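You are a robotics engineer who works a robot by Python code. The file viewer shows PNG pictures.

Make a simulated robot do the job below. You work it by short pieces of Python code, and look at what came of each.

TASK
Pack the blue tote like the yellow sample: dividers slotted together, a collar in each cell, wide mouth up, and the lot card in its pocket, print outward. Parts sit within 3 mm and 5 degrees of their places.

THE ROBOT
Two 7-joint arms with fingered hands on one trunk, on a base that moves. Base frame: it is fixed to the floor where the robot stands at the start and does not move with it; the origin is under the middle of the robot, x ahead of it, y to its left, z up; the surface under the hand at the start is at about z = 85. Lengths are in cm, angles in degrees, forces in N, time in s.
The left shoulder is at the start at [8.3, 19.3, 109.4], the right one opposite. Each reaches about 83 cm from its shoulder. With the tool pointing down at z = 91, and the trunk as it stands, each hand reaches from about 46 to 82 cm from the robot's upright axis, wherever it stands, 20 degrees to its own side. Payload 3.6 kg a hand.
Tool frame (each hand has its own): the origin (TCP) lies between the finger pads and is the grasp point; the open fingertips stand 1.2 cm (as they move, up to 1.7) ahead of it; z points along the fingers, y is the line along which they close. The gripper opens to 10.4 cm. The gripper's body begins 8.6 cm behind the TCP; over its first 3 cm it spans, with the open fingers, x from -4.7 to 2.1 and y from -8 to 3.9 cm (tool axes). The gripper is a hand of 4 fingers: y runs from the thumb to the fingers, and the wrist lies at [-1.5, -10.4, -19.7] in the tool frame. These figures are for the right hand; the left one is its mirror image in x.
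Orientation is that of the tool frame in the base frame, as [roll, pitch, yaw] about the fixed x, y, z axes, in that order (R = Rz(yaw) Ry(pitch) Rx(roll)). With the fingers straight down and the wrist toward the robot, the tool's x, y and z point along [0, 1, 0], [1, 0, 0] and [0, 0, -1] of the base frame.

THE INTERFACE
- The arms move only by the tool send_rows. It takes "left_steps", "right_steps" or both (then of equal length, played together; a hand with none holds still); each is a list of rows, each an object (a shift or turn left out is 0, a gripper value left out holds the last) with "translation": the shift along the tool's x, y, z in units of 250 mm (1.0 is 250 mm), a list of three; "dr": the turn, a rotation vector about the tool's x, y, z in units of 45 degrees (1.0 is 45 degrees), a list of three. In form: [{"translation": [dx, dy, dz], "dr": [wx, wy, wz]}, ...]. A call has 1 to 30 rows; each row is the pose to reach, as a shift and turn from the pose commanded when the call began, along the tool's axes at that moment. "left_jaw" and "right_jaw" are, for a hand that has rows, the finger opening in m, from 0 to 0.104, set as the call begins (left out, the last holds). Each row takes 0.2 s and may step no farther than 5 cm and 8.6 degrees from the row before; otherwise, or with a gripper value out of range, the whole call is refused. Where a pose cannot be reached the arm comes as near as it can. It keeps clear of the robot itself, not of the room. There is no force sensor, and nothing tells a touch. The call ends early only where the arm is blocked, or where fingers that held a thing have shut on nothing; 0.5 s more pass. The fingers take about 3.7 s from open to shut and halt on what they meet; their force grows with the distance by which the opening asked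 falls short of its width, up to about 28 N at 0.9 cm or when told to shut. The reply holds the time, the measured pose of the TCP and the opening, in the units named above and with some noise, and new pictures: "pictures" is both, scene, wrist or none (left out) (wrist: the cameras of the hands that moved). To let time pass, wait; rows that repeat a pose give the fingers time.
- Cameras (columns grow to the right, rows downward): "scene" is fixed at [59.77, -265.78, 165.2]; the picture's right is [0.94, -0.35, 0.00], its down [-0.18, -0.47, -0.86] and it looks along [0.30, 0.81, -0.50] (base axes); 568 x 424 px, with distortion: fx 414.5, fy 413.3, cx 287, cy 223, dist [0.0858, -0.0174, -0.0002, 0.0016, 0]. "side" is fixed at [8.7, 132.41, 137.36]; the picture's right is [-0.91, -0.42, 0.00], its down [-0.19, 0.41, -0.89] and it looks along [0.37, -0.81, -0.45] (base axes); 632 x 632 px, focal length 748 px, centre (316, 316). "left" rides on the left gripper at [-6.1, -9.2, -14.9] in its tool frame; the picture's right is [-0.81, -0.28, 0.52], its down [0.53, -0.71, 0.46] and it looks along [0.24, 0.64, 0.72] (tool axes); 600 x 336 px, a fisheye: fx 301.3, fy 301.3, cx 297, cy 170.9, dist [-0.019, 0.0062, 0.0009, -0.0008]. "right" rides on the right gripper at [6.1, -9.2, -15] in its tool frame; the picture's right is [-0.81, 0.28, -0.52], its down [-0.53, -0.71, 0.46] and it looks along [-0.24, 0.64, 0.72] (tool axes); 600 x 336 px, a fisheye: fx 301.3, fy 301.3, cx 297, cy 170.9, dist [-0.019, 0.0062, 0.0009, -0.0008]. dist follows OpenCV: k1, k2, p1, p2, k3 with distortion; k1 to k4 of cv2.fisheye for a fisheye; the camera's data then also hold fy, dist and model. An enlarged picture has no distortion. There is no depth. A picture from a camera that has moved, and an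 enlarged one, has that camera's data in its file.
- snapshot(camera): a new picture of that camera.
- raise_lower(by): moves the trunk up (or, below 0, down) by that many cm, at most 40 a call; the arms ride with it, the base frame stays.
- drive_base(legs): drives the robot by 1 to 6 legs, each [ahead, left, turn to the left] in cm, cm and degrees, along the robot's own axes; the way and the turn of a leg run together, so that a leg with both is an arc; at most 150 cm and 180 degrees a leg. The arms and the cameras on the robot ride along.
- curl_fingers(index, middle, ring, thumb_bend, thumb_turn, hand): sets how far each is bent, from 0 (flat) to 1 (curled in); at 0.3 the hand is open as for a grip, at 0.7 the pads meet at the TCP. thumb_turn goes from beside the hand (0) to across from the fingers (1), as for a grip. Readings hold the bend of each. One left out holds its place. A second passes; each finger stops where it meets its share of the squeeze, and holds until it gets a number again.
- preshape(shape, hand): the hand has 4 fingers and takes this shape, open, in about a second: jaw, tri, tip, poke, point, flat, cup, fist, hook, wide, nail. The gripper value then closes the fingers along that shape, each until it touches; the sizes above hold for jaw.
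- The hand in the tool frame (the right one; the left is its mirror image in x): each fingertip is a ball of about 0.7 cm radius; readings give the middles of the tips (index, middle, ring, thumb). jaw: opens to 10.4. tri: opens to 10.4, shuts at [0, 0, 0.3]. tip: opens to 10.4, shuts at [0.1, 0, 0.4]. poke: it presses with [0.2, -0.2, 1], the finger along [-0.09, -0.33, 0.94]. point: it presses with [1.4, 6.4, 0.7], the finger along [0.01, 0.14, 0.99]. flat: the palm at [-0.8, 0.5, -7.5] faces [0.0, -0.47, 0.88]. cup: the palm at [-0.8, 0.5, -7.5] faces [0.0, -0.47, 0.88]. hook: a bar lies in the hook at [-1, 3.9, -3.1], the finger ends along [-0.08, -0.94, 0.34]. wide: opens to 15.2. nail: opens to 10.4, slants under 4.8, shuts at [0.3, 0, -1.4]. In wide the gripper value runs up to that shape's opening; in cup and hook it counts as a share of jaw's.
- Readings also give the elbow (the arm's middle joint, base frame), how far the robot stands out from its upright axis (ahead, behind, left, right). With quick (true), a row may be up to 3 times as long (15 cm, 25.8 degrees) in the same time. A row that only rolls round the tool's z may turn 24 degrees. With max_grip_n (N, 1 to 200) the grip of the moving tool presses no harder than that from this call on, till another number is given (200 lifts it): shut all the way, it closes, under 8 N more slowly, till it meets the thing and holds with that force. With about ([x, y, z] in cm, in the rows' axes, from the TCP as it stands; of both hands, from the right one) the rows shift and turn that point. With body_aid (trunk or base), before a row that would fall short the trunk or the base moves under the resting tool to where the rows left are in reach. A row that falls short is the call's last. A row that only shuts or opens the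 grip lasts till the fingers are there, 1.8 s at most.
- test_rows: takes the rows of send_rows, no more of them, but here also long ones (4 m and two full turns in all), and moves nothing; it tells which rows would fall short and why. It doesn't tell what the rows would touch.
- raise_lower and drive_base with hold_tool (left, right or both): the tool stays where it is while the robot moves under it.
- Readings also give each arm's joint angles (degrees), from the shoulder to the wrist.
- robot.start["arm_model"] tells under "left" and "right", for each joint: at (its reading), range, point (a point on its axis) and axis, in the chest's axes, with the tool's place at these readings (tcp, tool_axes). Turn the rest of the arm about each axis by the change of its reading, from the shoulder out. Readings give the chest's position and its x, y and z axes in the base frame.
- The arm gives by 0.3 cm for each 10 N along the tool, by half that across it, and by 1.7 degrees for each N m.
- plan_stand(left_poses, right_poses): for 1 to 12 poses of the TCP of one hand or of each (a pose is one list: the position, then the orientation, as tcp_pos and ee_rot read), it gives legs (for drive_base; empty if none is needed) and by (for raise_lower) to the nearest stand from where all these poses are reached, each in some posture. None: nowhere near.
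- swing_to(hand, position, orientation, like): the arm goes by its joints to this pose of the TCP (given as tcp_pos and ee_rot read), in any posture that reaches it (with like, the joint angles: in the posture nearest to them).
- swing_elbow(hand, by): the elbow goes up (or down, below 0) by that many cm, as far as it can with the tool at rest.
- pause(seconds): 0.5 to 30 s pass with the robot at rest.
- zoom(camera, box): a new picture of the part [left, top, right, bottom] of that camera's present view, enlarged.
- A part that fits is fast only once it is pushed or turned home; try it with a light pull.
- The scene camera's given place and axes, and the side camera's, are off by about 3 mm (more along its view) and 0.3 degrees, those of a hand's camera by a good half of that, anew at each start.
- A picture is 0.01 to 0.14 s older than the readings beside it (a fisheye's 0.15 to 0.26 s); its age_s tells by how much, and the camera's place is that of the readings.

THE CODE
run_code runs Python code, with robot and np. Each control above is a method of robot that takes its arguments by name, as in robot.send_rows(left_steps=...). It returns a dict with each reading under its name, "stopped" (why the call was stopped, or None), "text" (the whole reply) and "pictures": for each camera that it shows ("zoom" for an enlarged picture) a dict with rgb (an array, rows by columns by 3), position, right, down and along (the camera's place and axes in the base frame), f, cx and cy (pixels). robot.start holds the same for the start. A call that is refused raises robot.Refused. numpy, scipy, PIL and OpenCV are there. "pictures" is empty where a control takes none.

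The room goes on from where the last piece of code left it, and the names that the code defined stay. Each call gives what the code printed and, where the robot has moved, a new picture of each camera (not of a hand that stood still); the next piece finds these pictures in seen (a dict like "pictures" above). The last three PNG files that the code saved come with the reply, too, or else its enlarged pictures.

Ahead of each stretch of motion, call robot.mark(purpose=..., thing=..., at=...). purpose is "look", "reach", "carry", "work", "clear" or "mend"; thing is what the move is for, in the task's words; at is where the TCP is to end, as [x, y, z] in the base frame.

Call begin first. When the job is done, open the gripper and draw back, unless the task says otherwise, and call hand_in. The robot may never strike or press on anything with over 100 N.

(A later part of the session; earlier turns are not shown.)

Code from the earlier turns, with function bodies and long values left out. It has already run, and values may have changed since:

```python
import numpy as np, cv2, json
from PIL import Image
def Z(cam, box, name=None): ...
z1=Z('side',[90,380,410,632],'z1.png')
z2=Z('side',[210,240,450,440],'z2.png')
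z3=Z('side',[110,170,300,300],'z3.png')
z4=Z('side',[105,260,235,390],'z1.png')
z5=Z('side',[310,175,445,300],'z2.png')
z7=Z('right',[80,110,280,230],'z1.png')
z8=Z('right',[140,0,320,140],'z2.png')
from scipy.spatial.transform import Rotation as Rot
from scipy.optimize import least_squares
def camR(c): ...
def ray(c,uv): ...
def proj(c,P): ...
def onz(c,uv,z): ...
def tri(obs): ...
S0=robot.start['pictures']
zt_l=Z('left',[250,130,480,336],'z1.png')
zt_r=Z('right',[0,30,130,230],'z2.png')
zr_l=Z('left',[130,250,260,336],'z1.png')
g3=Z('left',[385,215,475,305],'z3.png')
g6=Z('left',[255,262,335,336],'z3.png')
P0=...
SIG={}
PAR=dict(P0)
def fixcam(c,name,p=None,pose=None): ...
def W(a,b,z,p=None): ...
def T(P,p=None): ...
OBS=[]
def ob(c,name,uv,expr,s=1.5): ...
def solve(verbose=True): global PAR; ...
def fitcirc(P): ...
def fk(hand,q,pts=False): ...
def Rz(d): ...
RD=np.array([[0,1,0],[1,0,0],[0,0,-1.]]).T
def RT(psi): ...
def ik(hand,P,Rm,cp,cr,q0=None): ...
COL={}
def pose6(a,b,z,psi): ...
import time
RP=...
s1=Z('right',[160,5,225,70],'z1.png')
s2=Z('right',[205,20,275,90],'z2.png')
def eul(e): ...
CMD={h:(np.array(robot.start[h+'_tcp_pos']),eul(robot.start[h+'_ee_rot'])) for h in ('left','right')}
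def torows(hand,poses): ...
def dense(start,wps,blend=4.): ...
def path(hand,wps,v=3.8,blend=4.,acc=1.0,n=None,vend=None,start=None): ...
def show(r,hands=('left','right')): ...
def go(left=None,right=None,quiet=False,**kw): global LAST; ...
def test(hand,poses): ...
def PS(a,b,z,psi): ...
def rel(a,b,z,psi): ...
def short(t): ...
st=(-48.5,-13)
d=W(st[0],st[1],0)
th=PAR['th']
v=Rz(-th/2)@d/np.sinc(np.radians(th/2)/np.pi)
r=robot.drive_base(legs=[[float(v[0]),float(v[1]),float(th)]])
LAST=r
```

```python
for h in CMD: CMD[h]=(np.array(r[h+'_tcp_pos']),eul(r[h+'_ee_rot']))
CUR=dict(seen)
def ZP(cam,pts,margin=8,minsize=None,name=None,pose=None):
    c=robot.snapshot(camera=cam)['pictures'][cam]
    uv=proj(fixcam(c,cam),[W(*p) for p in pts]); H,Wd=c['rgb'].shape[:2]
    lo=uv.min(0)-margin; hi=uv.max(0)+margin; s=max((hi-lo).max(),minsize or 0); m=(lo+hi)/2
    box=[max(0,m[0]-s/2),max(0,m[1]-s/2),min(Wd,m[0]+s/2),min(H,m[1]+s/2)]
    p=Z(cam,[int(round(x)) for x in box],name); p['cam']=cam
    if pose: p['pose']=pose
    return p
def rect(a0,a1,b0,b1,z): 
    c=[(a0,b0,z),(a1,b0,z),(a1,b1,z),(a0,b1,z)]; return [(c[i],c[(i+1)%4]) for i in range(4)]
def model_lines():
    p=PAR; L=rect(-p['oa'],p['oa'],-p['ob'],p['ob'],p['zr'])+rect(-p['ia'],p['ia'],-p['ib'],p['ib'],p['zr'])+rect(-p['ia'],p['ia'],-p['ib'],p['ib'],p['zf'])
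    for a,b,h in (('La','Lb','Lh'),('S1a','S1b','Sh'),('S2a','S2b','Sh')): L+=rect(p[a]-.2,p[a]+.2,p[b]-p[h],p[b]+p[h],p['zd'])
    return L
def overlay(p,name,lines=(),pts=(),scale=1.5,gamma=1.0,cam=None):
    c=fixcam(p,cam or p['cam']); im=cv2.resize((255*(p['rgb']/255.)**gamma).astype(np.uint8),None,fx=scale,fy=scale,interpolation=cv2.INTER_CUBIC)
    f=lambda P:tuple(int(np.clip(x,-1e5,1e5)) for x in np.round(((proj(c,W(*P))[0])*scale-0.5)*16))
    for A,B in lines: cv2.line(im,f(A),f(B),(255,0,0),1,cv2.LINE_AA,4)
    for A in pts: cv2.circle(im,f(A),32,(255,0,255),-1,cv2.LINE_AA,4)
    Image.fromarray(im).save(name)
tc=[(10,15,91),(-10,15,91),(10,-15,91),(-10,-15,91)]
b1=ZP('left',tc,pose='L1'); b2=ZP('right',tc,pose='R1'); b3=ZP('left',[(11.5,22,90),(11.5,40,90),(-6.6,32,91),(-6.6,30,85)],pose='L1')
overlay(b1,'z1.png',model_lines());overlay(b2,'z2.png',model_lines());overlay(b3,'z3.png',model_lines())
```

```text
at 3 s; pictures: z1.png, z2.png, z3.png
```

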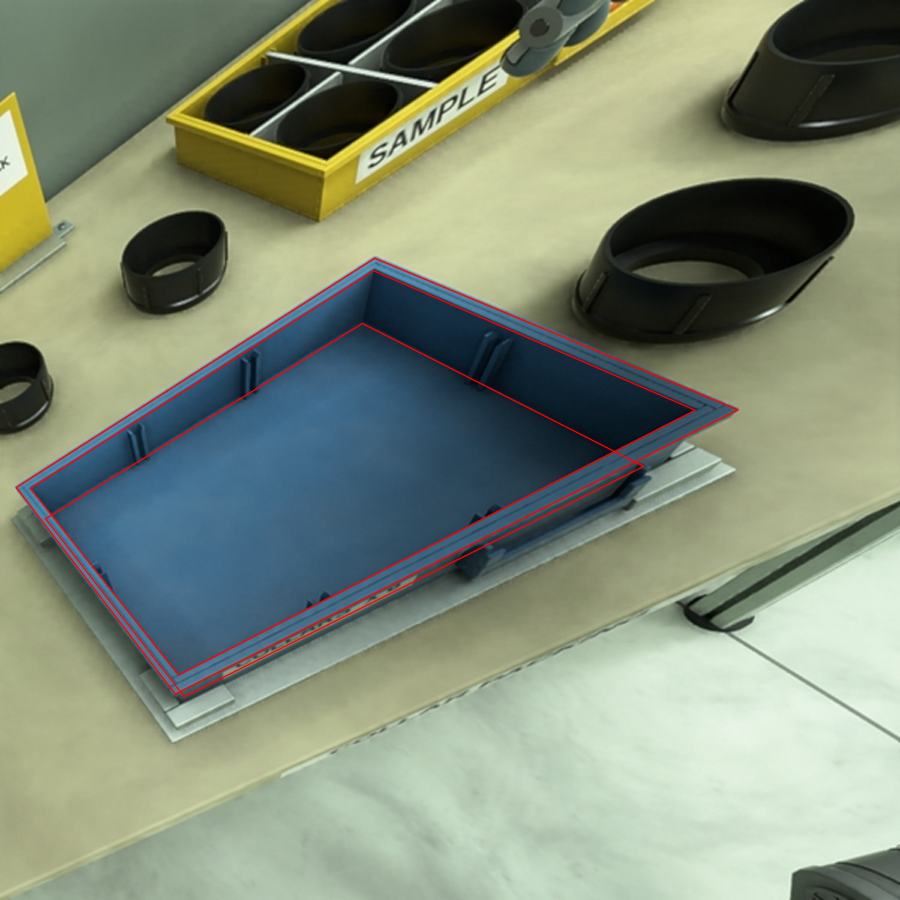

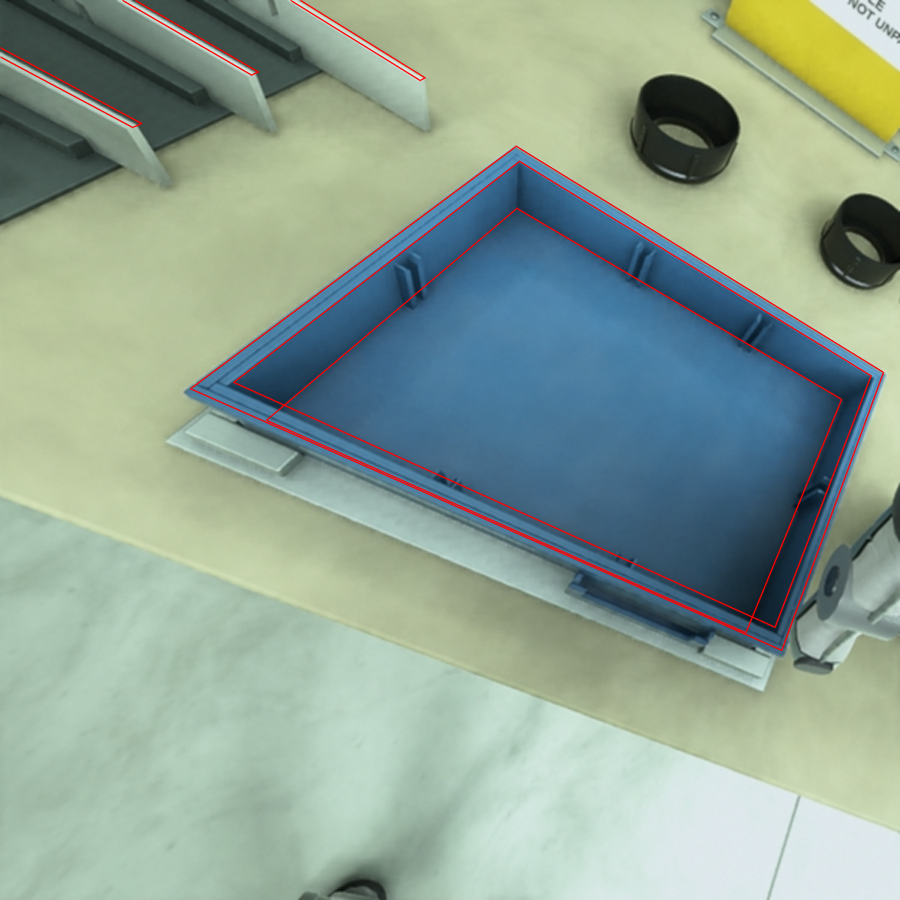

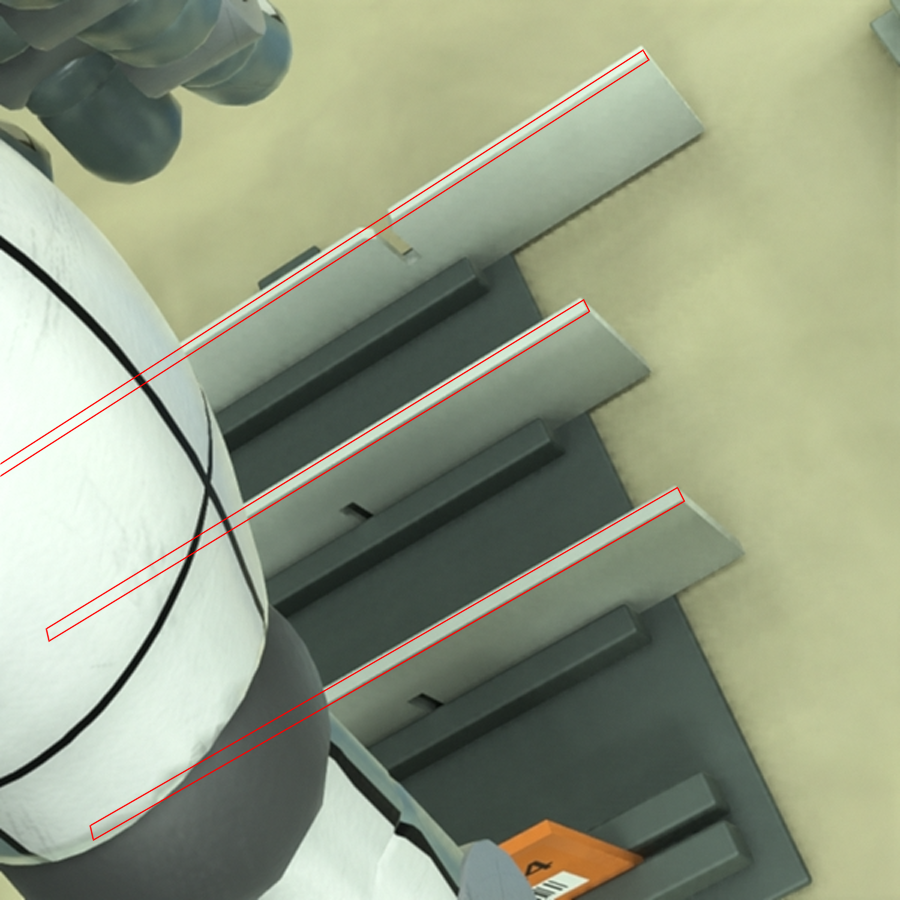

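```python
from scipy.ndimage import map_coordinates, gaussian_filter1d
def snap(p,cam,A,B,n=4,wcm=0.25,t0=0.08,t1=0.92,c=None,world=False,minq=3):
    c=c or fixcam(p,cam); im=p['rgb'].astype(float); H,Wd=im.shape[:2]
    if not world: A=W(*A);B=W(*B)
    out=[]
    for t in np.linspace(t0,t1,n):
        P=A+(B-A)*t; u=proj(c,P)[0]; e=(B-A)/np.linalg.norm(B-A); d=proj(c,P+0.01*e)[0]-u; d/=np.linalg.norm(d); nn=np.array([-d[1],d[0]])
        v=np.cross(P-c['position'],e); v/=np.linalg.norm(v); sc=abs((proj(c,P+0.01*v)[0]-u)@nn)*100
        w=max(2.5,wcm*sc)
        if not(w+6<u[0]<Wd-w-6 and w+6<u[1]<H-w-6): continue
        s=np.arange(-w-3,w+3,0.25); l=np.arange(-6,7)
        X=u[0]+s[:,None]*nn[0]+l[None]*d[0]-0.5; Y=u[1]+s[:,None]*nn[1]+l[None]*d[1]-0.5
        pr=np.stack([map_coordinates(im[...,k],[Y,X],order=1).mean(1) for k in range(3)],1)
        g=np.linalg.norm(gaussian_filter1d(pr,3,axis=0,order=1),axis=1)*4
        g[np.abs(s)>w]=0; i=g.argmax()
        if g[i]<minq or abs(s[i])>w-0.4: continue
        out.append((u+s[i]*nn,sc,s[i]/sc,g[i]))
    return out
EOBS=[]
def addpose(pose,sp=0.04,sr=0.05):
    for i in range(3):
        for k_,s in ((f'{pose}_p{i}',sp),(f'{pose}_r{i}',sr)):
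            P0[k_]=0.;PAR.setdefault(k_,0.);SIG[k_]=s
def ev(e,p=None): return eval(e,{'np':np},dict(p or PAR))
def eob(p,cam,exprs,name=None,**kw):
    pts=[]
    for e in exprs:
        k2=dict(kw)
        if not isinstance(e,str): e,k2['t0'],k2['t1']=e
        A,B=ev(e); s=snap(p,cam,A,B,**k2)
        if s: EOBS.append(({k:v for k,v in p.items() if k!='rgb'},cam,np.array([x[0] for x in s]),compile(e,'e','eval'),np.array([np.hypot(0.5,0.03*x[1]) for x in s]),e)); pts+=[x[0] for x in s]
    if name:
        im=p['rgb'].copy()
        for u in pts: cv2.circle(im,(int((u[0]-.5)*16),int((u[1]-.5)*16)),20,(255,0,0),-1,cv2.LINE_AA,4)
        Image.fromarray(im).save(name)
def lres(c,A,B,uv):
    a,b=proj(c,[A,B]); d=(b-a)/np.linalg.norm(b-a); return (uv-a)@np.array([-d[1],d[0]])
def solve(verbose=True,free=None):
    global PAR
    keys=[k for k in P0 if free is None or any(k.startswith(f) for f in free)]
    base={k:PAR.get(k,P0[k]) for k in P0}
    def f(x,det=False):
        p=dict(base); p.update(zip(keys,x)); r=[]; cache={}
        def fc(c,n):
            key=(n,c['f'],c['cx'],c['cy'],tuple(c['position']))
            if key not in cache: cache[key]=fixcam(c,n,p)
            return cache[key]
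        for c,n,uv,e,s,ex in OBS:
            rr=(proj(fc(c,n),W(*eval(e,{'np':np},p),p))[0]-uv)/s; r+=list(rr)
            if det and np.abs(rr).max()>2.5: print(n,c.get('pose'),ex,(rr*s).round(1))
        for c,n,uv,e,s,ex in EOBS:
            A,B=eval(e,{'np':np},p); rr=lres(fc(c,n),W(*A,p),W(*B,p),uv)/s; r+=list(rr)
            if det and np.abs(rr).max()>2.5: print(n,c.get('pose'),ex,(rr*s).round(1))
        for kk,s in SIG.items(): r.append((p[kk]-P0[kk])/s)
        return np.array(r)
    sol=least_squares(f,np.array([base[k] for k in keys]),loss='cauchy',f_scale=2,max_nfev=15)
    PAR=dict(base); PAR.update(zip(keys,sol.x)); sd=np.sqrt(np.diag(np.linalg.pinv(sol.jac.T@sol.jac)))
    if verbose:
        print(', '.join(f'{kk}={v:.2f}±{s:.2f}' for kk,v,s in zip(keys,sol.x,sd) if not (kk[0] in 'LR' and '_' in kk)))
        print('rms',np.sqrt((f(sol.x,True)**2).mean()))
for ps in ('L0','R0','L1','R1'): addpose(ps)
for o in OBS:
    if o[1]=='left': o[0]['pose']='L0'
    if o[1]=='right': o[0]['pose']='R0'
for p in (g3,g6,zt_l,zr_l): p['pose']='L0'
for p in (zt_r,z7): p['pose']='R0'
OBS[:]=[(a,b,c,d,2.0,e) for a,b,c,d,_,e in OBS]
OA='(oa,-ob,zr),(oa,ob,zr)';Oa='(-oa,-ob,zr),(-oa,ob,zr)';OB='(-oa,ob,zr),(oa,ob,zr)';Ob='(-oa,-ob,zr),(oa,-ob,zr)'
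IA='(ia,-ib,zr),(ia,ib,zr)';Ia='(-ia,-ib,zr),(-ia,ib,zr)';IB='(-ia,ib,zr),(ia,ib,zr)';Ib='(-ia,-ib,zr),(ia,-ib,zr)'
def dtop(n,s): h='Lh' if n=='L' else 'Sh'; return f'({n}a+{s}+np.radians(rth)*{h},{n}b-{h},zd),({n}a+{s}-np.radians(rth)*{h},{n}b+{h},zd)'
def dend(n,s,e): h='Lh' if n=='L' else 'Sh'; return f'({n}a+{s}-({e})*np.radians(rth)*{h},{n}b+({e})*{h},zd),({n}a+{s}-({e})*np.radians(rth)*{h},{n}b+({e})*{h},zb)'
eob(b1,'left',[OA,Ob,IA,Ib,Ia,IB],'z1.png')
eob(b2,'right',[OA,OB,IA,IB,Ia,Ib,(Oa,0.5,0.95)],'z2.png')
eob(b3,'left',[(dtop('L',.2),0.02,0.3),(dtop('S1',.2),0.02,0.6),(dtop('S2',.2),0.02,0.6),dend('L',-.2,-1),dend('S1',-.2,-1),dend('S2',-.2,-1)],'z3.png',n=3)
eob(z2,'side',[OA,Ob,IA,Ib,Ia,IB])
eob(zt_l,'left',[(OA,0.05,0.6),Ob,(IA,0.05,0.6),Ib,(Ia,0.05,0.6),IB,OB])
eob(zt_r,'right',[(OA,0.05,0.6),Ob,(IA,0.05,0.6),Ib,(Ia,0.02,0.3)])
eob(z1,'side',[(dtop('L',.2),0.02,0.98),dtop('S1',.2),dtop('S2',.2)],n=3)
t0=time.time(); solve(); print(time.time()-t0)
```

```text
tx=44.64±0.16, ty=45.58±0.14, th=13.74±0.09, zr=91.02±0.18, oa=10.15±0.03, ob=14.91±0.03, ia=9.29±0.02, ib=14.05±0.03, zf=85.89±0.20, La=11.51±0.05, Lb=35.99±0.08, Lh=13.97±0.05, zd=90.08±0.19, zb=85.50±0.22, S1a=5.52±0.04, S1b=35.98±0.08, S2a=-0.47±0.04, S2b=35.99±0.08, Sh=9.20±0.05, Ca=-6.62±0.05, Cb=36.02±0.12, Ch=3.50±0.05, zc=91.67±0.21, rth=0.04±0.09, side_p0=0.10±0.21, side_r0=0.15±0.06, side_p1=-0.14±0.19, side_r1=0.00±0.08, side_p2=0.17±0.26, side_r2=-0.02±0.08, scene_p0=-0.08±0.29, scene_r0=0.04±0.10, scene_p1=0.05±0.28, scene_r1=-0.09±0.08, scene_p2=-0.20±0.51, scene_r2=-0.10±0.18, left_p0=-0.05±0.13, left_r0=-0.16±0.11, left_p1=-0.01±0.13, left_r1=0.10±0.10, left_p2=0.15±0.17, left_r2=0.13±0.08, right_p0=-0.12±0.15, right_r0=-0.11±0.13, right_p1=-0.06±0.13, right_r1=0.15±0.18, right_p2=-0.03±0.19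, right_r2=-0.06±0.10
side None ia,ib,zr [-9.4 -1. ]
right R0 -oa,-ob,zr [-7.   1.6]
right R1 (-ia,-ib,zr),(ia,-ib,zr) [1.5]
right R1 (-oa,-ob,zr),(-oa,ob,zr) [2.8 2.7 2.9 3. ]
left L1 (S1a+-0.2-(-1)*np.radians(rth)*Sh,S1b+(-1)*Sh,zd),(S1a+-0.2-(-1)*np.radians(rth)*Sh,S1b+(-1)*Sh,zb) [-2.7  0.5  0.5]
rms 0.7950752863760161
2.1403448581695557
at 3 s; pictures: z1.png, z2.png, z3.png
```

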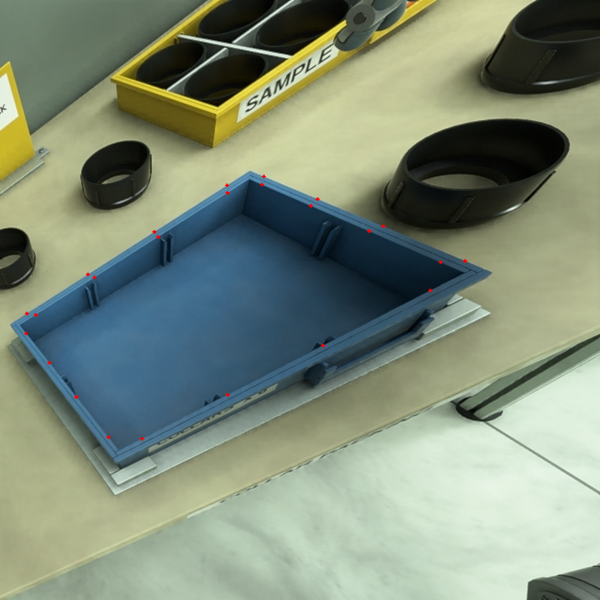

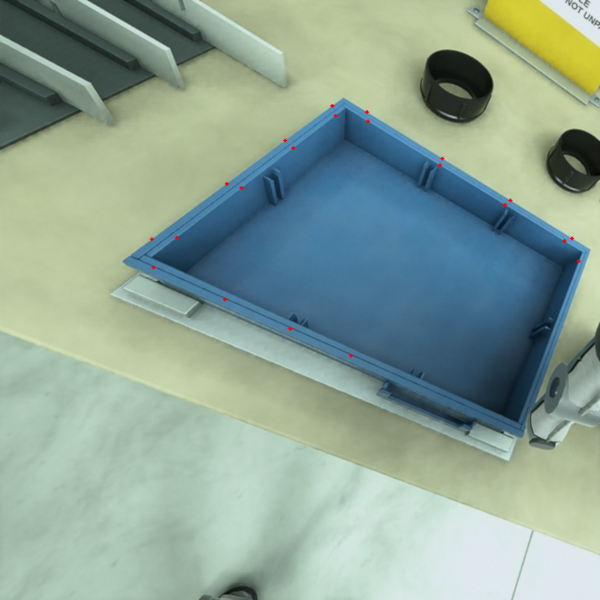

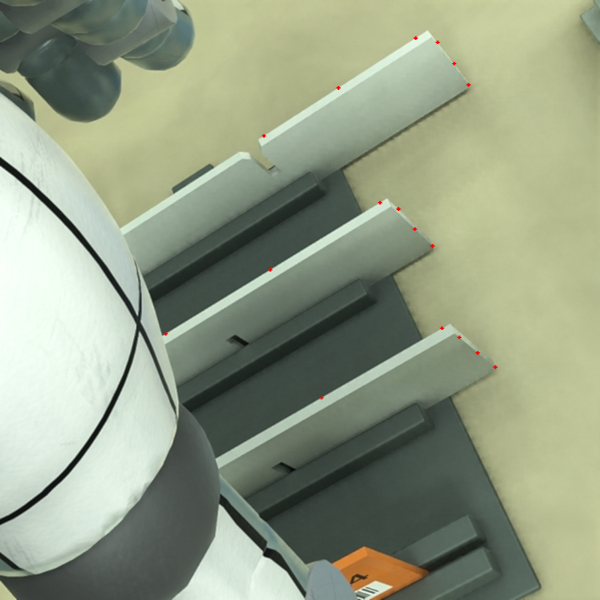

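```python
def circ(a,b,z,r,n=48):
    t=np.linspace(0,2*np.pi,n+1); P=[(a+r*np.cos(x),b+r*np.sin(x),z) for x in t]; return list(zip(P[:-1],P[1:]))
for p in (z8,s1,s2): p['pose']='R0'
SC=[T(tri([(fixcam(z3,'side'),u),(fixcam(z8,'right'),v)])[0]) for u,v in [((47,351),(211,99)),((421,378),(98,259)),((563,203),(549,484)),((247,183),(565,312))]]
print(np.array(SC)); sc=np.mean(SC,0); d=SC[0]+SC[1]-SC[2]-SC[3]; sth=np.degrees(np.arctan2(-d[0],d[1])); print(sc,sth)
def ribang(c,uv,ctr,r=4.25):
    o=T(c['position']); d=Rz(-PAR['th'])@ray(c,uv); q=o[:2]-np.array(ctr[:2]); A=d[:2]@d[:2]; B=q@d[:2]; C=q@q-r*r
    t=(-B-np.sqrt(max(B*B-A*C,0)))/A; P=o+t*d; return round(np.degrees(np.arctan2(P[1]-ctr[1],P[0]-ctr[0]))%360,1),round(P[2],2)
for off,uvs in (((4.75,0),[(228,203),(465,335)]),((-4.75,0),[(146,402),(413,540)])):
    ctr=sc+Rz(sth)@np.r_[off,0]
    print([ribang(fixcam(s2,'right'),u,ctr) for u in uvs])
cA=ZP('right',[(24+x,9.4+y,z) for x in(-4,4) for y in(-4,4) for z in (85,90)],2,pose='R1'); cB=ZP('right',[(25.2+x,-9.6+y,z) for x in(-4,4) for y in(-4,4) for z in (85,90)],2,pose='R1')
for nm,c,uv in [('A',z4,(231,381)),('B',z4,(419,106)),('C',z5,(271,410)),('D',z5,(160,254)),('E',z5,(138,133)),('F',z5,(487,158))]:
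    COL[nm]=T(onz(fixcam(c,'side'),uv,89.7))
RIB={}
for nm,c,uvs in [('A',z4,[(188,469),(346,436)]),('B',z4,[(434,172),(308,156)]),('C',z5,[(213,461),(335,463)]),('D',z5,[(173,302),(73,288)]),('E',z5,[(104,171),(200,167)]),('F',z5,[(423,191),(524,200)])]:
    x=[ribang(fixcam(c,'side'),u,COL[nm]) for u in uvs]; RIB[nm]=np.degrees(np.angle(np.mean([np.exp(6j*np.radians(a)) for a,_ in x])))/6; print(nm,COL[nm],x,RIB[nm])
overlay(cA,'z1.png',circ(*COL['A'],4.15),gamma=0.6,scale=1);overlay(cB,'z2.png',circ(*COL['B'],4.15),gamma=0.6,scale=1);overlay(z7,'z3.png',circ(*COL['C'],4.15)+circ(*COL['D'],4.15),cam='right',gamma=0.6)
```

```text
[[ 41.007 -20.298  90.67 ]
 [ 20.718 -20.123  90.68 ]
 [ 20.516 -50.031  90.62 ]
 [ 40.834 -50.09   90.71 ]]
[ 30.769 -35.136  90.67 ] -0.35993807165491337
[(np.float64(119.4), np.float64(89.69)), (np.float64(238.6), np.float64(89.8))]
[(np.float64(118.0), np.float64(89.81)), (np.float64(239.0), np.float64(89.94))]
A [24.037  9.277 89.7  ] [(np.float64(95.9), np.float64(89.29)), (np.float64(157.5), np.float64(89.25))] -23.3
B [25.221 -9.736 89.7  ] [(np.float64(115.2), np.float64(89.25)), (np.float64(53.3), np.float64(89.23))] -5.749999999999997
C [ -0.872 -25.098  89.7  ] [(np.float64(68.6), np.float64(89.21)), (np.float64(129.7), np.float64(89.18))] 9.149999999999997
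D [  5.69  -41.029  89.7  ] [(np.float64(105.9), np.float64(89.19)), (np.float64(44.0), np.float64(89.08))] -15.05000000000001
E [  9.147 -56.801  89.7  ] [(np.float64(78.8), np.float64(89.22)), (np.float64(139.2), np.float64(89.2))] 18.999999999999993
F [ -6.455 -56.127  89.7  ] [(np.float64(54.4), np.float64(89.17)), (np.float64(116.3), np.float64(89.15))] -4.650000000000007
at 3 s; pictures: z1.png, z2.png, z3.png
```

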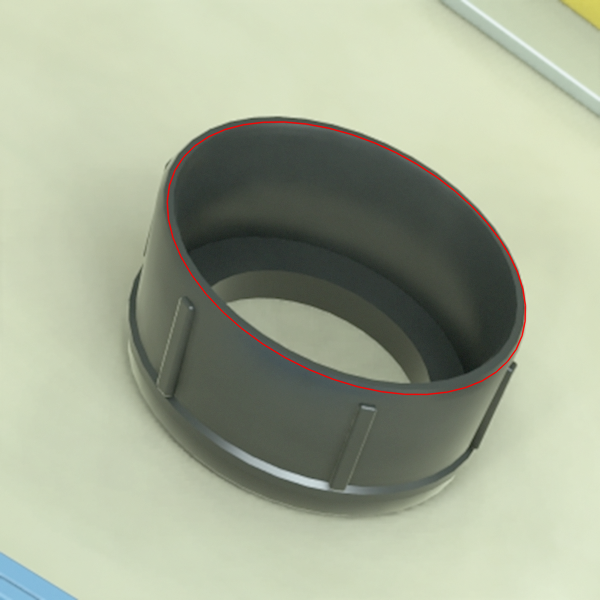

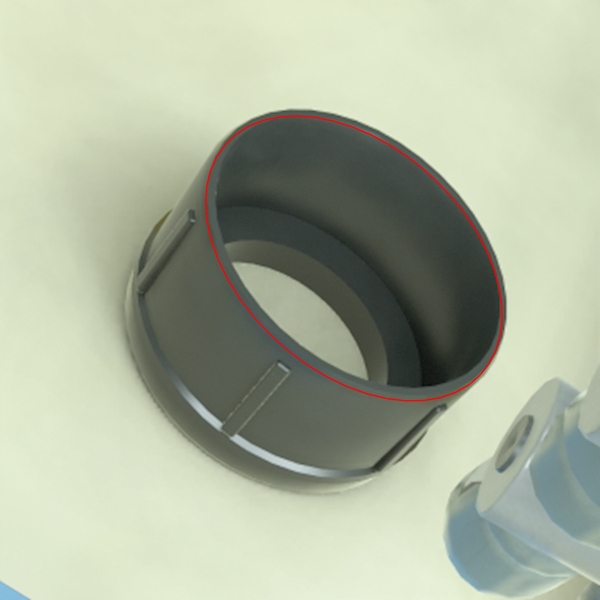

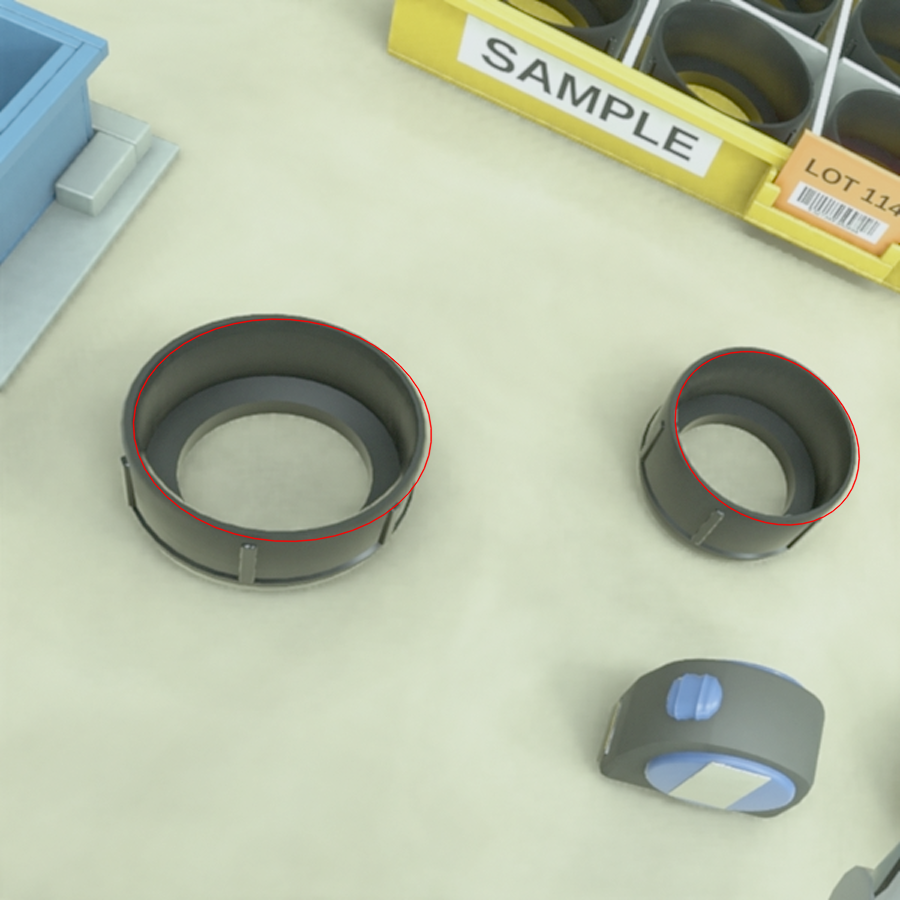

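```python
def mark(purpose,thing,a,b,z): robot.mark(purpose=purpose,thing=thing,at=[float(round(x,2)) for x in W(a,b,z)])
mark('reach','long divider',11.5,36,89.2)
r=robot.preshape(shape='tri',hand='left'); show(r); print(r['left_bend'])
r=robot.preshape(shape='tip',hand='right'); show(r); print(r['right_bend'])
zh=Z('side',[325,50,505,230],'z1.png')
```

```text
t 3.7 stopped None chest [7.39, 22.65, 110.39]
  left tcp(T) [-11.42  24.72 116.83] rot [-0.   0.  -0.3] err [0.01 0.01 0.  ] [-0.   0.   0.1] open 10.22 q [39.6, 96.4, 47.4, 112.0, 101.7, -103.4, 27.4] 
    tips [[-0.72, 5.82, 0.38], [0.85, 5.85, 0.33], [2.55, -0.69, -5.23], [0.04, -6.01, 0.17]] elbow [-38.6  36.9 115.2]
  right tcp(T) [ -6.44  -8.72 111.  ] rot [ 0.   0.  -0.3] err [ 0.02  0.   -0.01] [0. 0. 0.] open 10.38 q [141.8, 11.7, -65.4, 111.2, 79.7, -115.2, 93.3] 
    tips [[0.5, 5.82, 0.33], [-1.07, 5.84, 0.41], [-2.81, 5.93, -0.01], [0.07, -5.91, 0.2]] elbow [-10.9 -36.4 120.6]
[0.31, 0.3, 0.93, 0.3, 0.97]
t 4.6 stopped None chest [7.39, 22.65, 110.39]
  left tcp(T) [-11.42  24.72 116.83] rot [-0.   0.  -0.3] err [0.01 0.01 0.  ] [-0.   0.   0.1] open 10.22 q [39.6, 96.4, 47.4, 112.0, 101.7, -103.4, 27.4] 
    tips [[-0.72, 5.82, 0.38], [0.85, 5.85, 0.33], [2.46, -0.65, -5.5], [0.04, -6.01, 0.17]] elbow [-38.6  36.9 115.2]
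  right tcp(T) [ -6.44  -8.72 111.01] rot [ 0.  -0.  -0.4] err [0.02 0.   0.  ] [-0.   0.  -0.1] open 9.87 q [141.8, 11.7, -65.4, 111.2, 79.7, -115.2, 93.4] 
    tips [[0.03, 5.83, 0.31], [-0.93, -0.32, -4.48], [-2.47, -0.74, -5.06], [0.07, -5.91, 0.2]] elbow [-10.9 -36.4 120.6]
[0.31, 0.92, 0.92, 0.3, 0.97]
at 5 s; pictures: scene, right, side, z1.png
```

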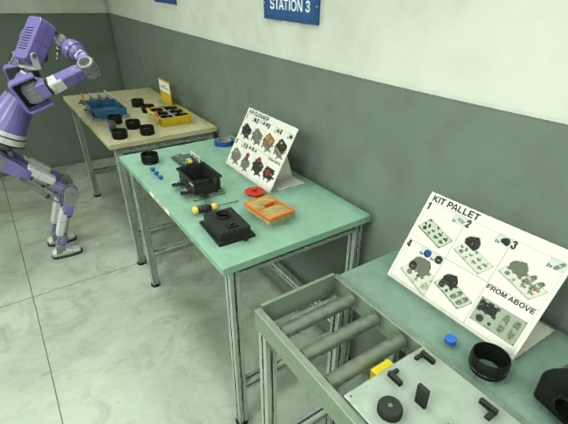

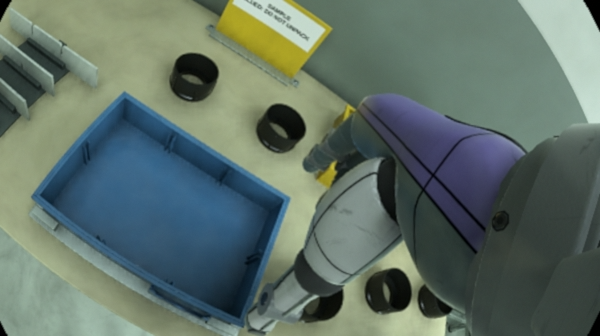

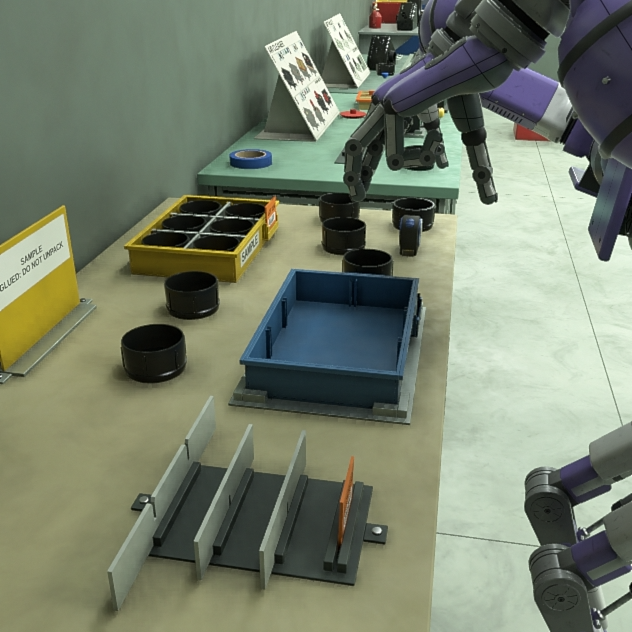

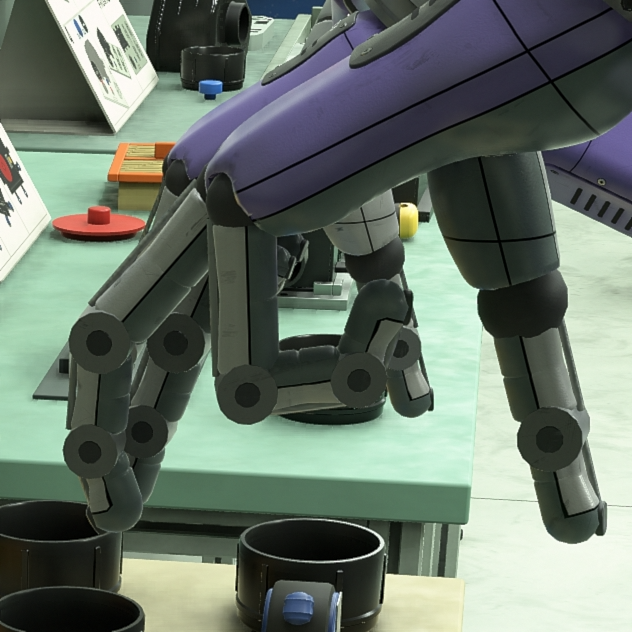

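```python
pl=path('left',[PS(11.5,36,99,0),PS(11.5,36,92.3,0)],blend=[(10,5)],n=17)
pr=path('right',[PS(-0.85,-24.9,104,54)],n=17)
print(test('left',pl)); print(test('right',pr))
mark('reach','long divider',11.5,36,89.2)
r=go(pl,pr,left_jaw=0.022)
```

```text
every row is in reach
left fingertips at the last pose, as now bent (base frame): [[53.0, 83.8, 92.1], [52.7, 85.5, 92.0], [45.9, 85.5, 97.9], [41.4, 81.8, 92.2]]
every row is in reach
right fingertips at the last pose, as now bent (base frame): [[51.9, 26.6, 103.8], [50.4, 20.6, 108.7], [51.7, 19.7, 109.1], [47.5, 15.8, 103.9]]
t 8.5 stopped None chest [7.39, 22.66, 110.41]
  left tcp(T) [11.49 35.87 92.6 ] rot [0.  0.  0.1] err [-0.01 -0.13  0.3 ] [-0.    0.    0.06] open 2.18 q [-16.3, 113.7, 35.0, 73.4, 111.5, -41.8, -2.8] 
    tips [[-0.94, 1.78, 0.41], [0.87, 1.74, 0.46], [2.46, -0.65, -5.5], [0.02, -1.97, 0.28]] elbow [-27.4  33.8 116.6]
  right tcp(T) [ -0.83 -24.8  104.02] rot [-0.1 -0.3 53.9] err [0.02 0.1  0.02] [ 0.18 -0.26 -0.14] open 9.88 q [122.7, 53.0, -61.4, 115.2, 96.0, -78.9, 9.8] 
    tips [[-0.04, 5.8, 0.17], [-0.84, -0.34, -4.72], [-2.54, -0.74, -5.44], [-0.01, -6.01, 0.23]] elbow [-19.5 -56.3 110.8]
at 8 s; pictures: scene, right, left, side
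```

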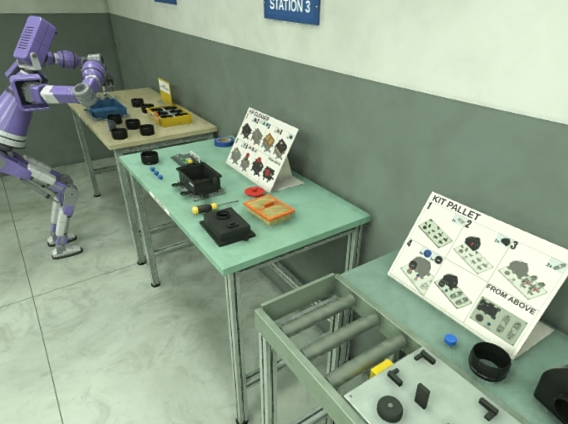

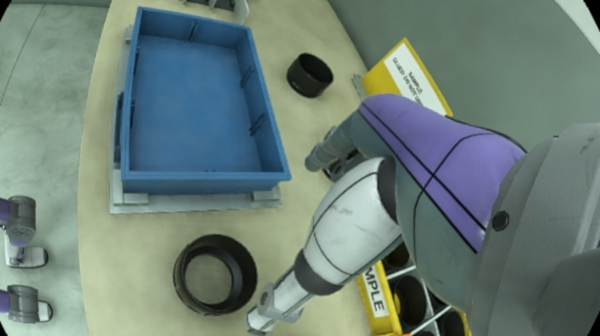

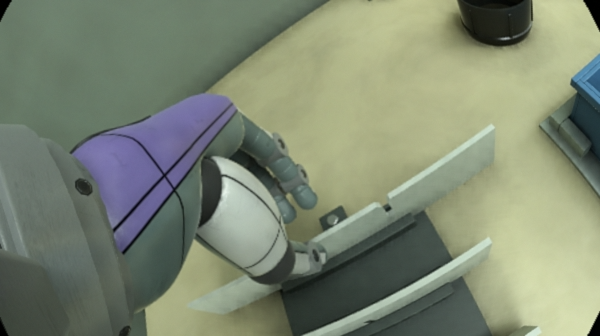

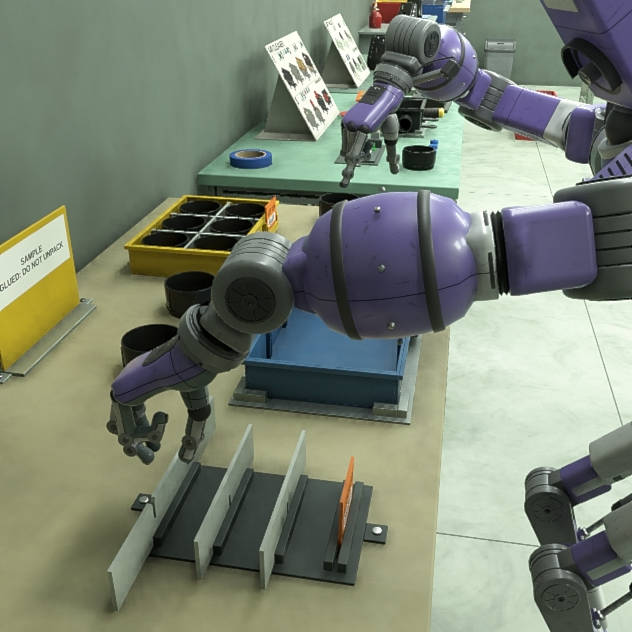

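```python
MOUNT={}
for h in ('left','right'):
    Rt=eul(robot.start[h+'_ee_rot']); pt=np.array(robot.start[h+'_tcp_pos']); c=S0[h]
    MOUNT[h]=(Rt.T@(c['position']-pt),Rt.T@camR(c).T); print(MOUNT[h])
def tcp_from(c,h):
    Rt=camR(c).T@MOUNT[h][1].T; u,_,vt=np.linalg.svd(Rt); Rt=u@vt
    return c['position']-Rt@MOUNT[h][0],Rt
def now(h,pr=True):
    c=robot.snapshot(camera=h)['pictures'][h]; p,Rm=tcp_from(c,h)
    if pr: print(h,'now',T(p).round(2),Rot.from_matrix(Rz(-PAR['th'])@Rm@RD.T).as_euler('xyz',degrees=True).round(2),'cmd',T(CMD[h][0]).round(2))
    return p,Rm
pL,RL=now('left');now('right')
tips=[T(pL+RL@np.array(t)) for t in LAST['left_fingertips']]
e1=ZP('side',tips+[(11.5,36,88)],20); e2=ZP('left',[(11.5,22,90),(11.5,40,90),(5.5,27,90),(11.5,22,85.5)],pose='L2'); e3=ZP('right',tc,pose='R2')
overlay(e1,'z1.png',model_lines(),tips);overlay(e2,'z2.png',model_lines(),tips);overlay(e3,'z3.png',model_lines())
```

```text
(array([ -5.886,  -9.28 , -14.92 ]), array([[-0.81 ,  0.533,  0.245],
       [-0.275, -0.714,  0.644],
       [ 0.518,  0.454,  0.724]]))
(array([  6.256,  -9.079, -14.99 ]), array([[-0.812, -0.531, -0.244],
       [ 0.274, -0.714,  0.644],
       [-0.516,  0.456,  0.725]]))
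left now [11.49 35.79 92.63] [-0.02 -0.21  0.  ] cmd [11.5 36.  92.3]
right now [ -0.83 -24.99 104.09] [-0.28 -0.22 54.04] cmd [ -0.85 -24.9  104.  ]
at 8 s; pictures: z1.png, z2.png, z3.png
```

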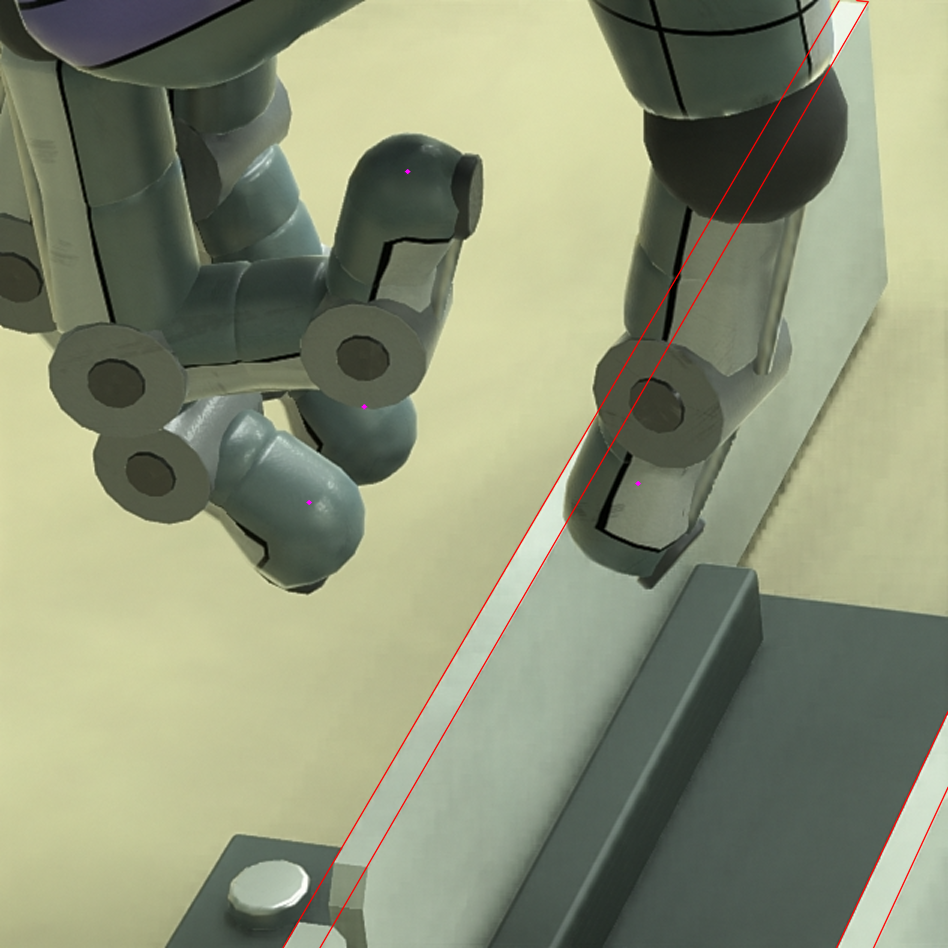

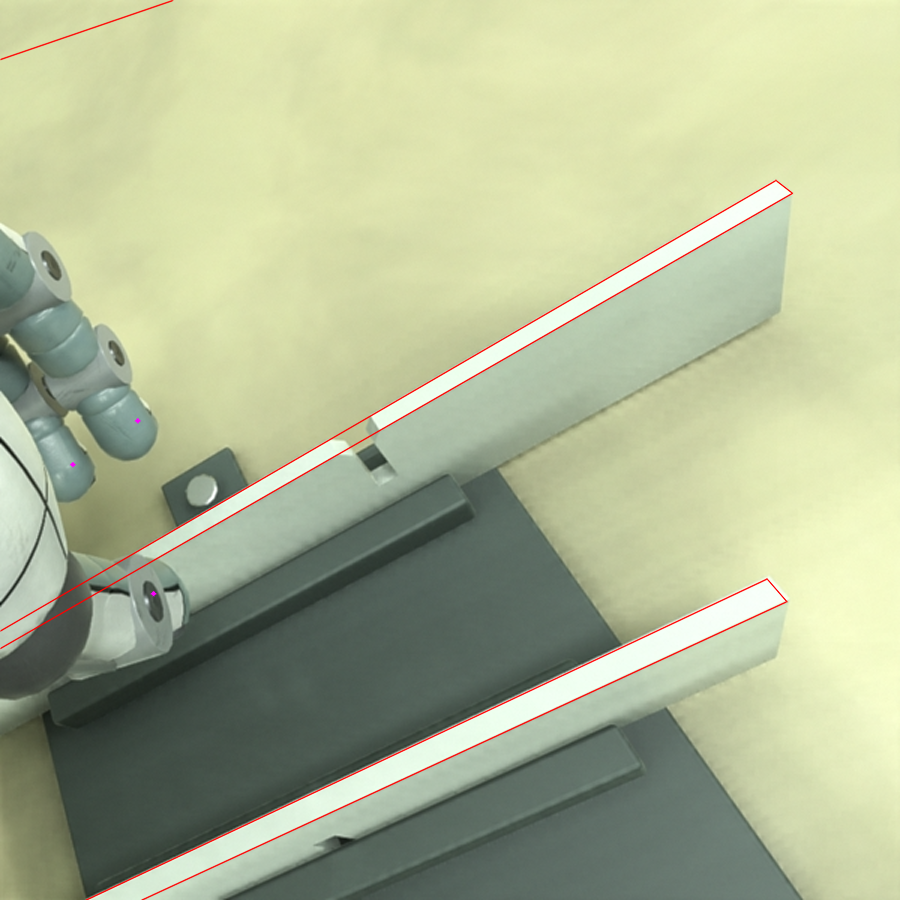

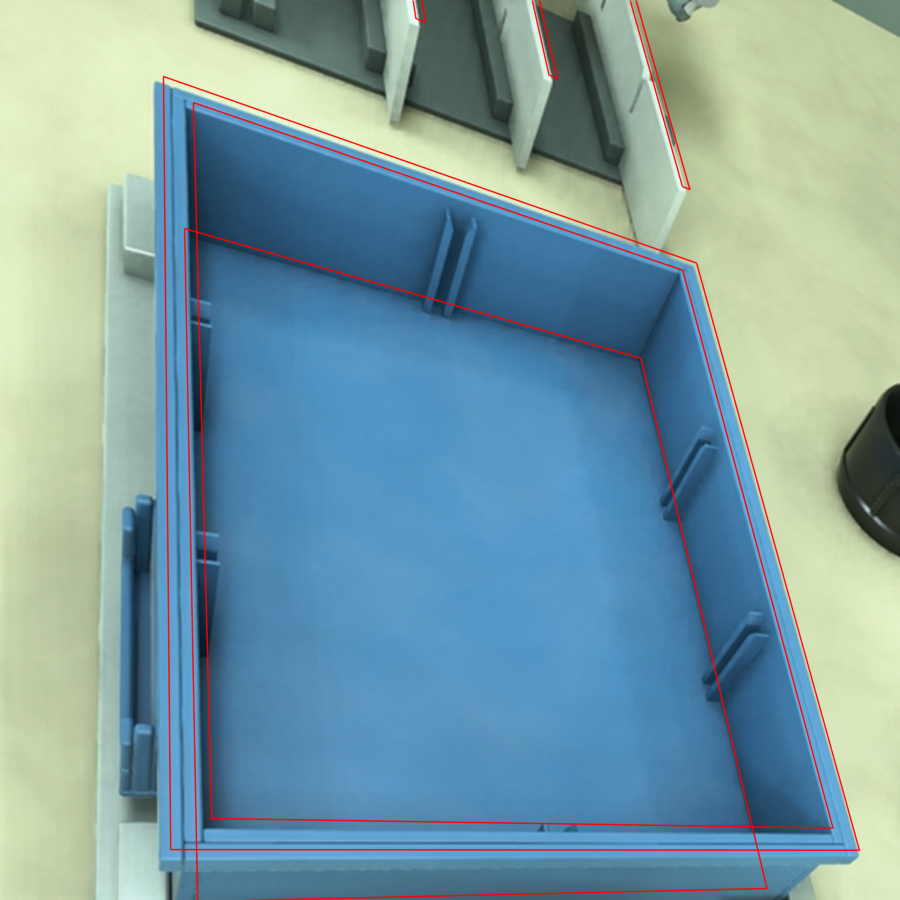

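```python
MOUNT['left']=(np.array([-6.1,-9.2,-14.9]),MOUNT['left'][1]); MOUNT['right']=(np.array([6.1,-9.2,-15.]),MOUNT['right'][1])
for ps in ('L0','R0','L1','R1','L2','R2'): addpose(ps,0.1,0.12)
for kk,v in dict(ia=9.3,ib=14.05,Lh=13.95,Sh=9.2).items(): P0[kk]=v; SIG[kk]=0.03
for uv,e in [((155,81),'-oa,ob,zr'),((693,266),'oa,ob,zr'),((859,856),'oa,-ob,zr'),((160,858),'-oa,-ob,zr'),((188,106),'-ia,ib,zr'),((203,828),'-ia,-ib,zr'),((638,360),'ia,ib,zf')]: ob(e3,'right',np.array(uv)/1.5,e,2)
addpose('R2',0.15,0.2)
solve(False)
eob(e3,'right',[OA,OB,IA,IB,Ia,Ib,Oa],'z1.png',wcm=0.15)
eob(e2,'left',[(dtop('L',.2),0.02,0.3),(dtop('L',-.2),0.02,0.3),(dtop('S1',.2),0.02,0.6),(dtop('S1',-.2),0.02,0.6),dend('L',-.2,-1),dend('S1',-.2,-1),('(La-.2,Lb-Lh,zb),(La-.2,Lb,zb)',0.05,0.5)],'z2.png',n=3,wcm=0.15)
solve(); now('left');now('right')
```

```text
tx=44.71±0.13, ty=45.51±0.13, th=13.79±0.09, zr=90.99±0.17, oa=10.18±0.02, ob=14.93±0.02, ia=9.29±0.01, ib=14.06±0.02, zf=85.87±0.19, La=11.53±0.05, Lb=35.99±0.05, Lh=13.96±0.02, zd=90.02±0.18, zb=85.41±0.19, S1a=5.54±0.04, S1b=35.99±0.06, S2a=-0.46±0.04, S2b=36.00±0.06, Sh=9.20±0.02, Ca=-6.62±0.04, Cb=36.01±0.11, Ch=3.50±0.05, zc=91.61±0.19, rth=0.02±0.08, side_p0=0.15±0.19, side_r0=0.14±0.06, side_p1=-0.16±0.18, side_r1=-0.04±0.08, side_p2=0.16±0.19, side_r2=-0.03±0.08, scene_p0=-0.04±0.28, scene_r0=0.04±0.10, scene_p1=0.04±0.28, scene_r1=-0.08±0.08, scene_p2=-0.24±0.52, scene_r2=-0.13±0.19, left_p0=-0.03±0.13, left_r0=-0.10±0.11, left_p1=-0.02±0.12, left_r1=0.12±0.11, left_p2=0.16±0.18, left_r2=0.05±0.10, right_p0=0.05±0.13, right_r0=-0.02±0.11, right_p1=0.02±0.12, right_r1=0.07±0.13, right_p2=0.19±0.18, right_r2=0.01±0.11
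side None ia,ib,zr [-9.1 -1. ]
right R0 -oa,-ob,zr [-7.6  2.2]
right R1 (-ia,-ib,zr),(ia,-ib,zr) [4.]
left L1 (S1a+-0.2-(-1)*np.radians(rth)*Sh,S1b+(-1)*Sh,zd),(S1a+-0.2-(-1)*np.radians(rth)*Sh,S1b+(-1)*Sh,zb) [-2.4  0.7  0.6]
rms 0.7456011961588703
left now [11.39 36.08 92.65] [-0.02 -0.21 -0.04] cmd [11.48 36.08 92.3 ]
right now [ -0.96 -24.71 104.07] [-0.28 -0.22 53.99] cmd [ -0.92 -24.81 104.  ]
at 8 s; pictures: z1.png, z2.png
```

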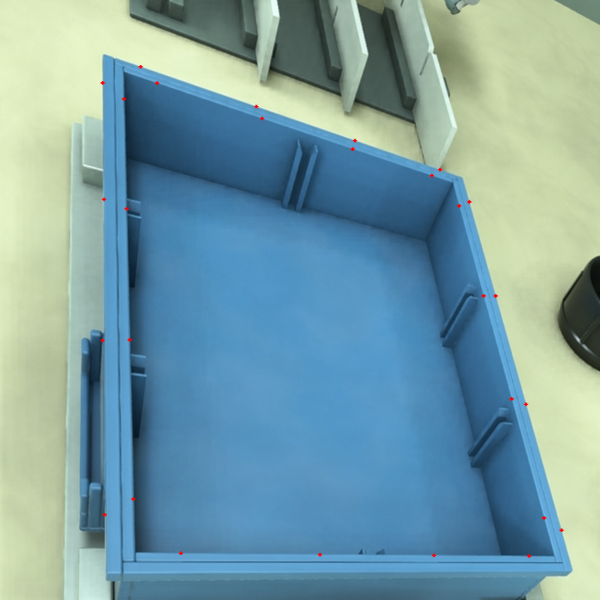

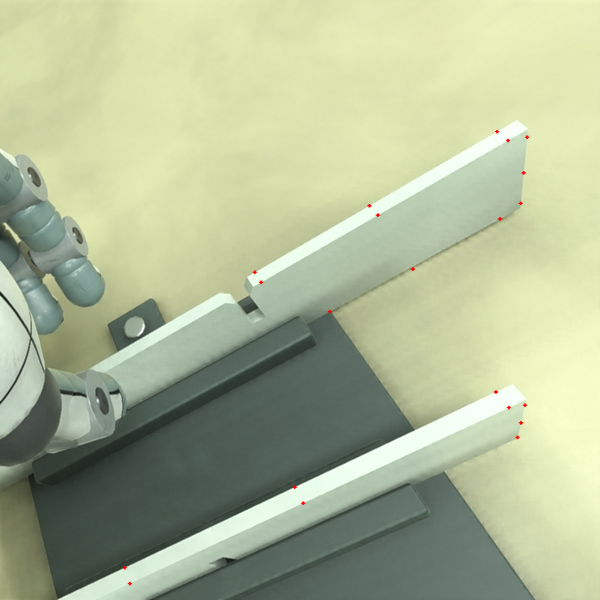

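```python
r=go(path('left',[PS(11.58,36.0,89.1,0)],acc=0.7),quiet=True)
r=go([CMD['left']],left_jaw=0.0,max_grip_n=16)
pL,RL=now('left')
tips=[T(pL+RL@np.array(t)) for t in LAST['left_fingertips']]
e1=ZP('side',[(11.5,22,90),(11.5,50,85)],10); e2=ZP('left',[(11.5,22,90),(11.5,37,90),(11.5,22,85.5)],pose='L3'); e4=ZP('left',[(11.5,50,90),(11.5,42,90),(11.5,50,85.5)],pose='L3')
overlay(e1,'z1.png',model_lines(),tips);overlay(e2,'z2.png',model_lines(),tips);overlay(e4,'z3.png',model_lines(),scale=1)
```

```text
t 11.5 stopped None chest [7.39, 22.66, 110.41]
  left tcp(T) [11.49 36.06 89.21] rot [-0.  -0.1  0. ] err [-0.09  0.06  0.11] [ 0.   -0.1   0.01] open 0.01 q [-21.0, 113.7, 34.9, 73.5, 111.9, -37.0, -3.2] 
    tips [[-0.8, 0.7, 0.4], [0.59, 0.56, 0.46], [2.5, -0.73, -6.09], [-0.08, -0.66, 0.3]] elbow [-27.2  34.  115.9]
left now [11.64 36.   89.28] [-0.13 -0.29 -0.02] cmd [11.58 36.   89.1 ]
at 12 s; pictures: scene, left, side, z1.png, z2.png, z3.png
```

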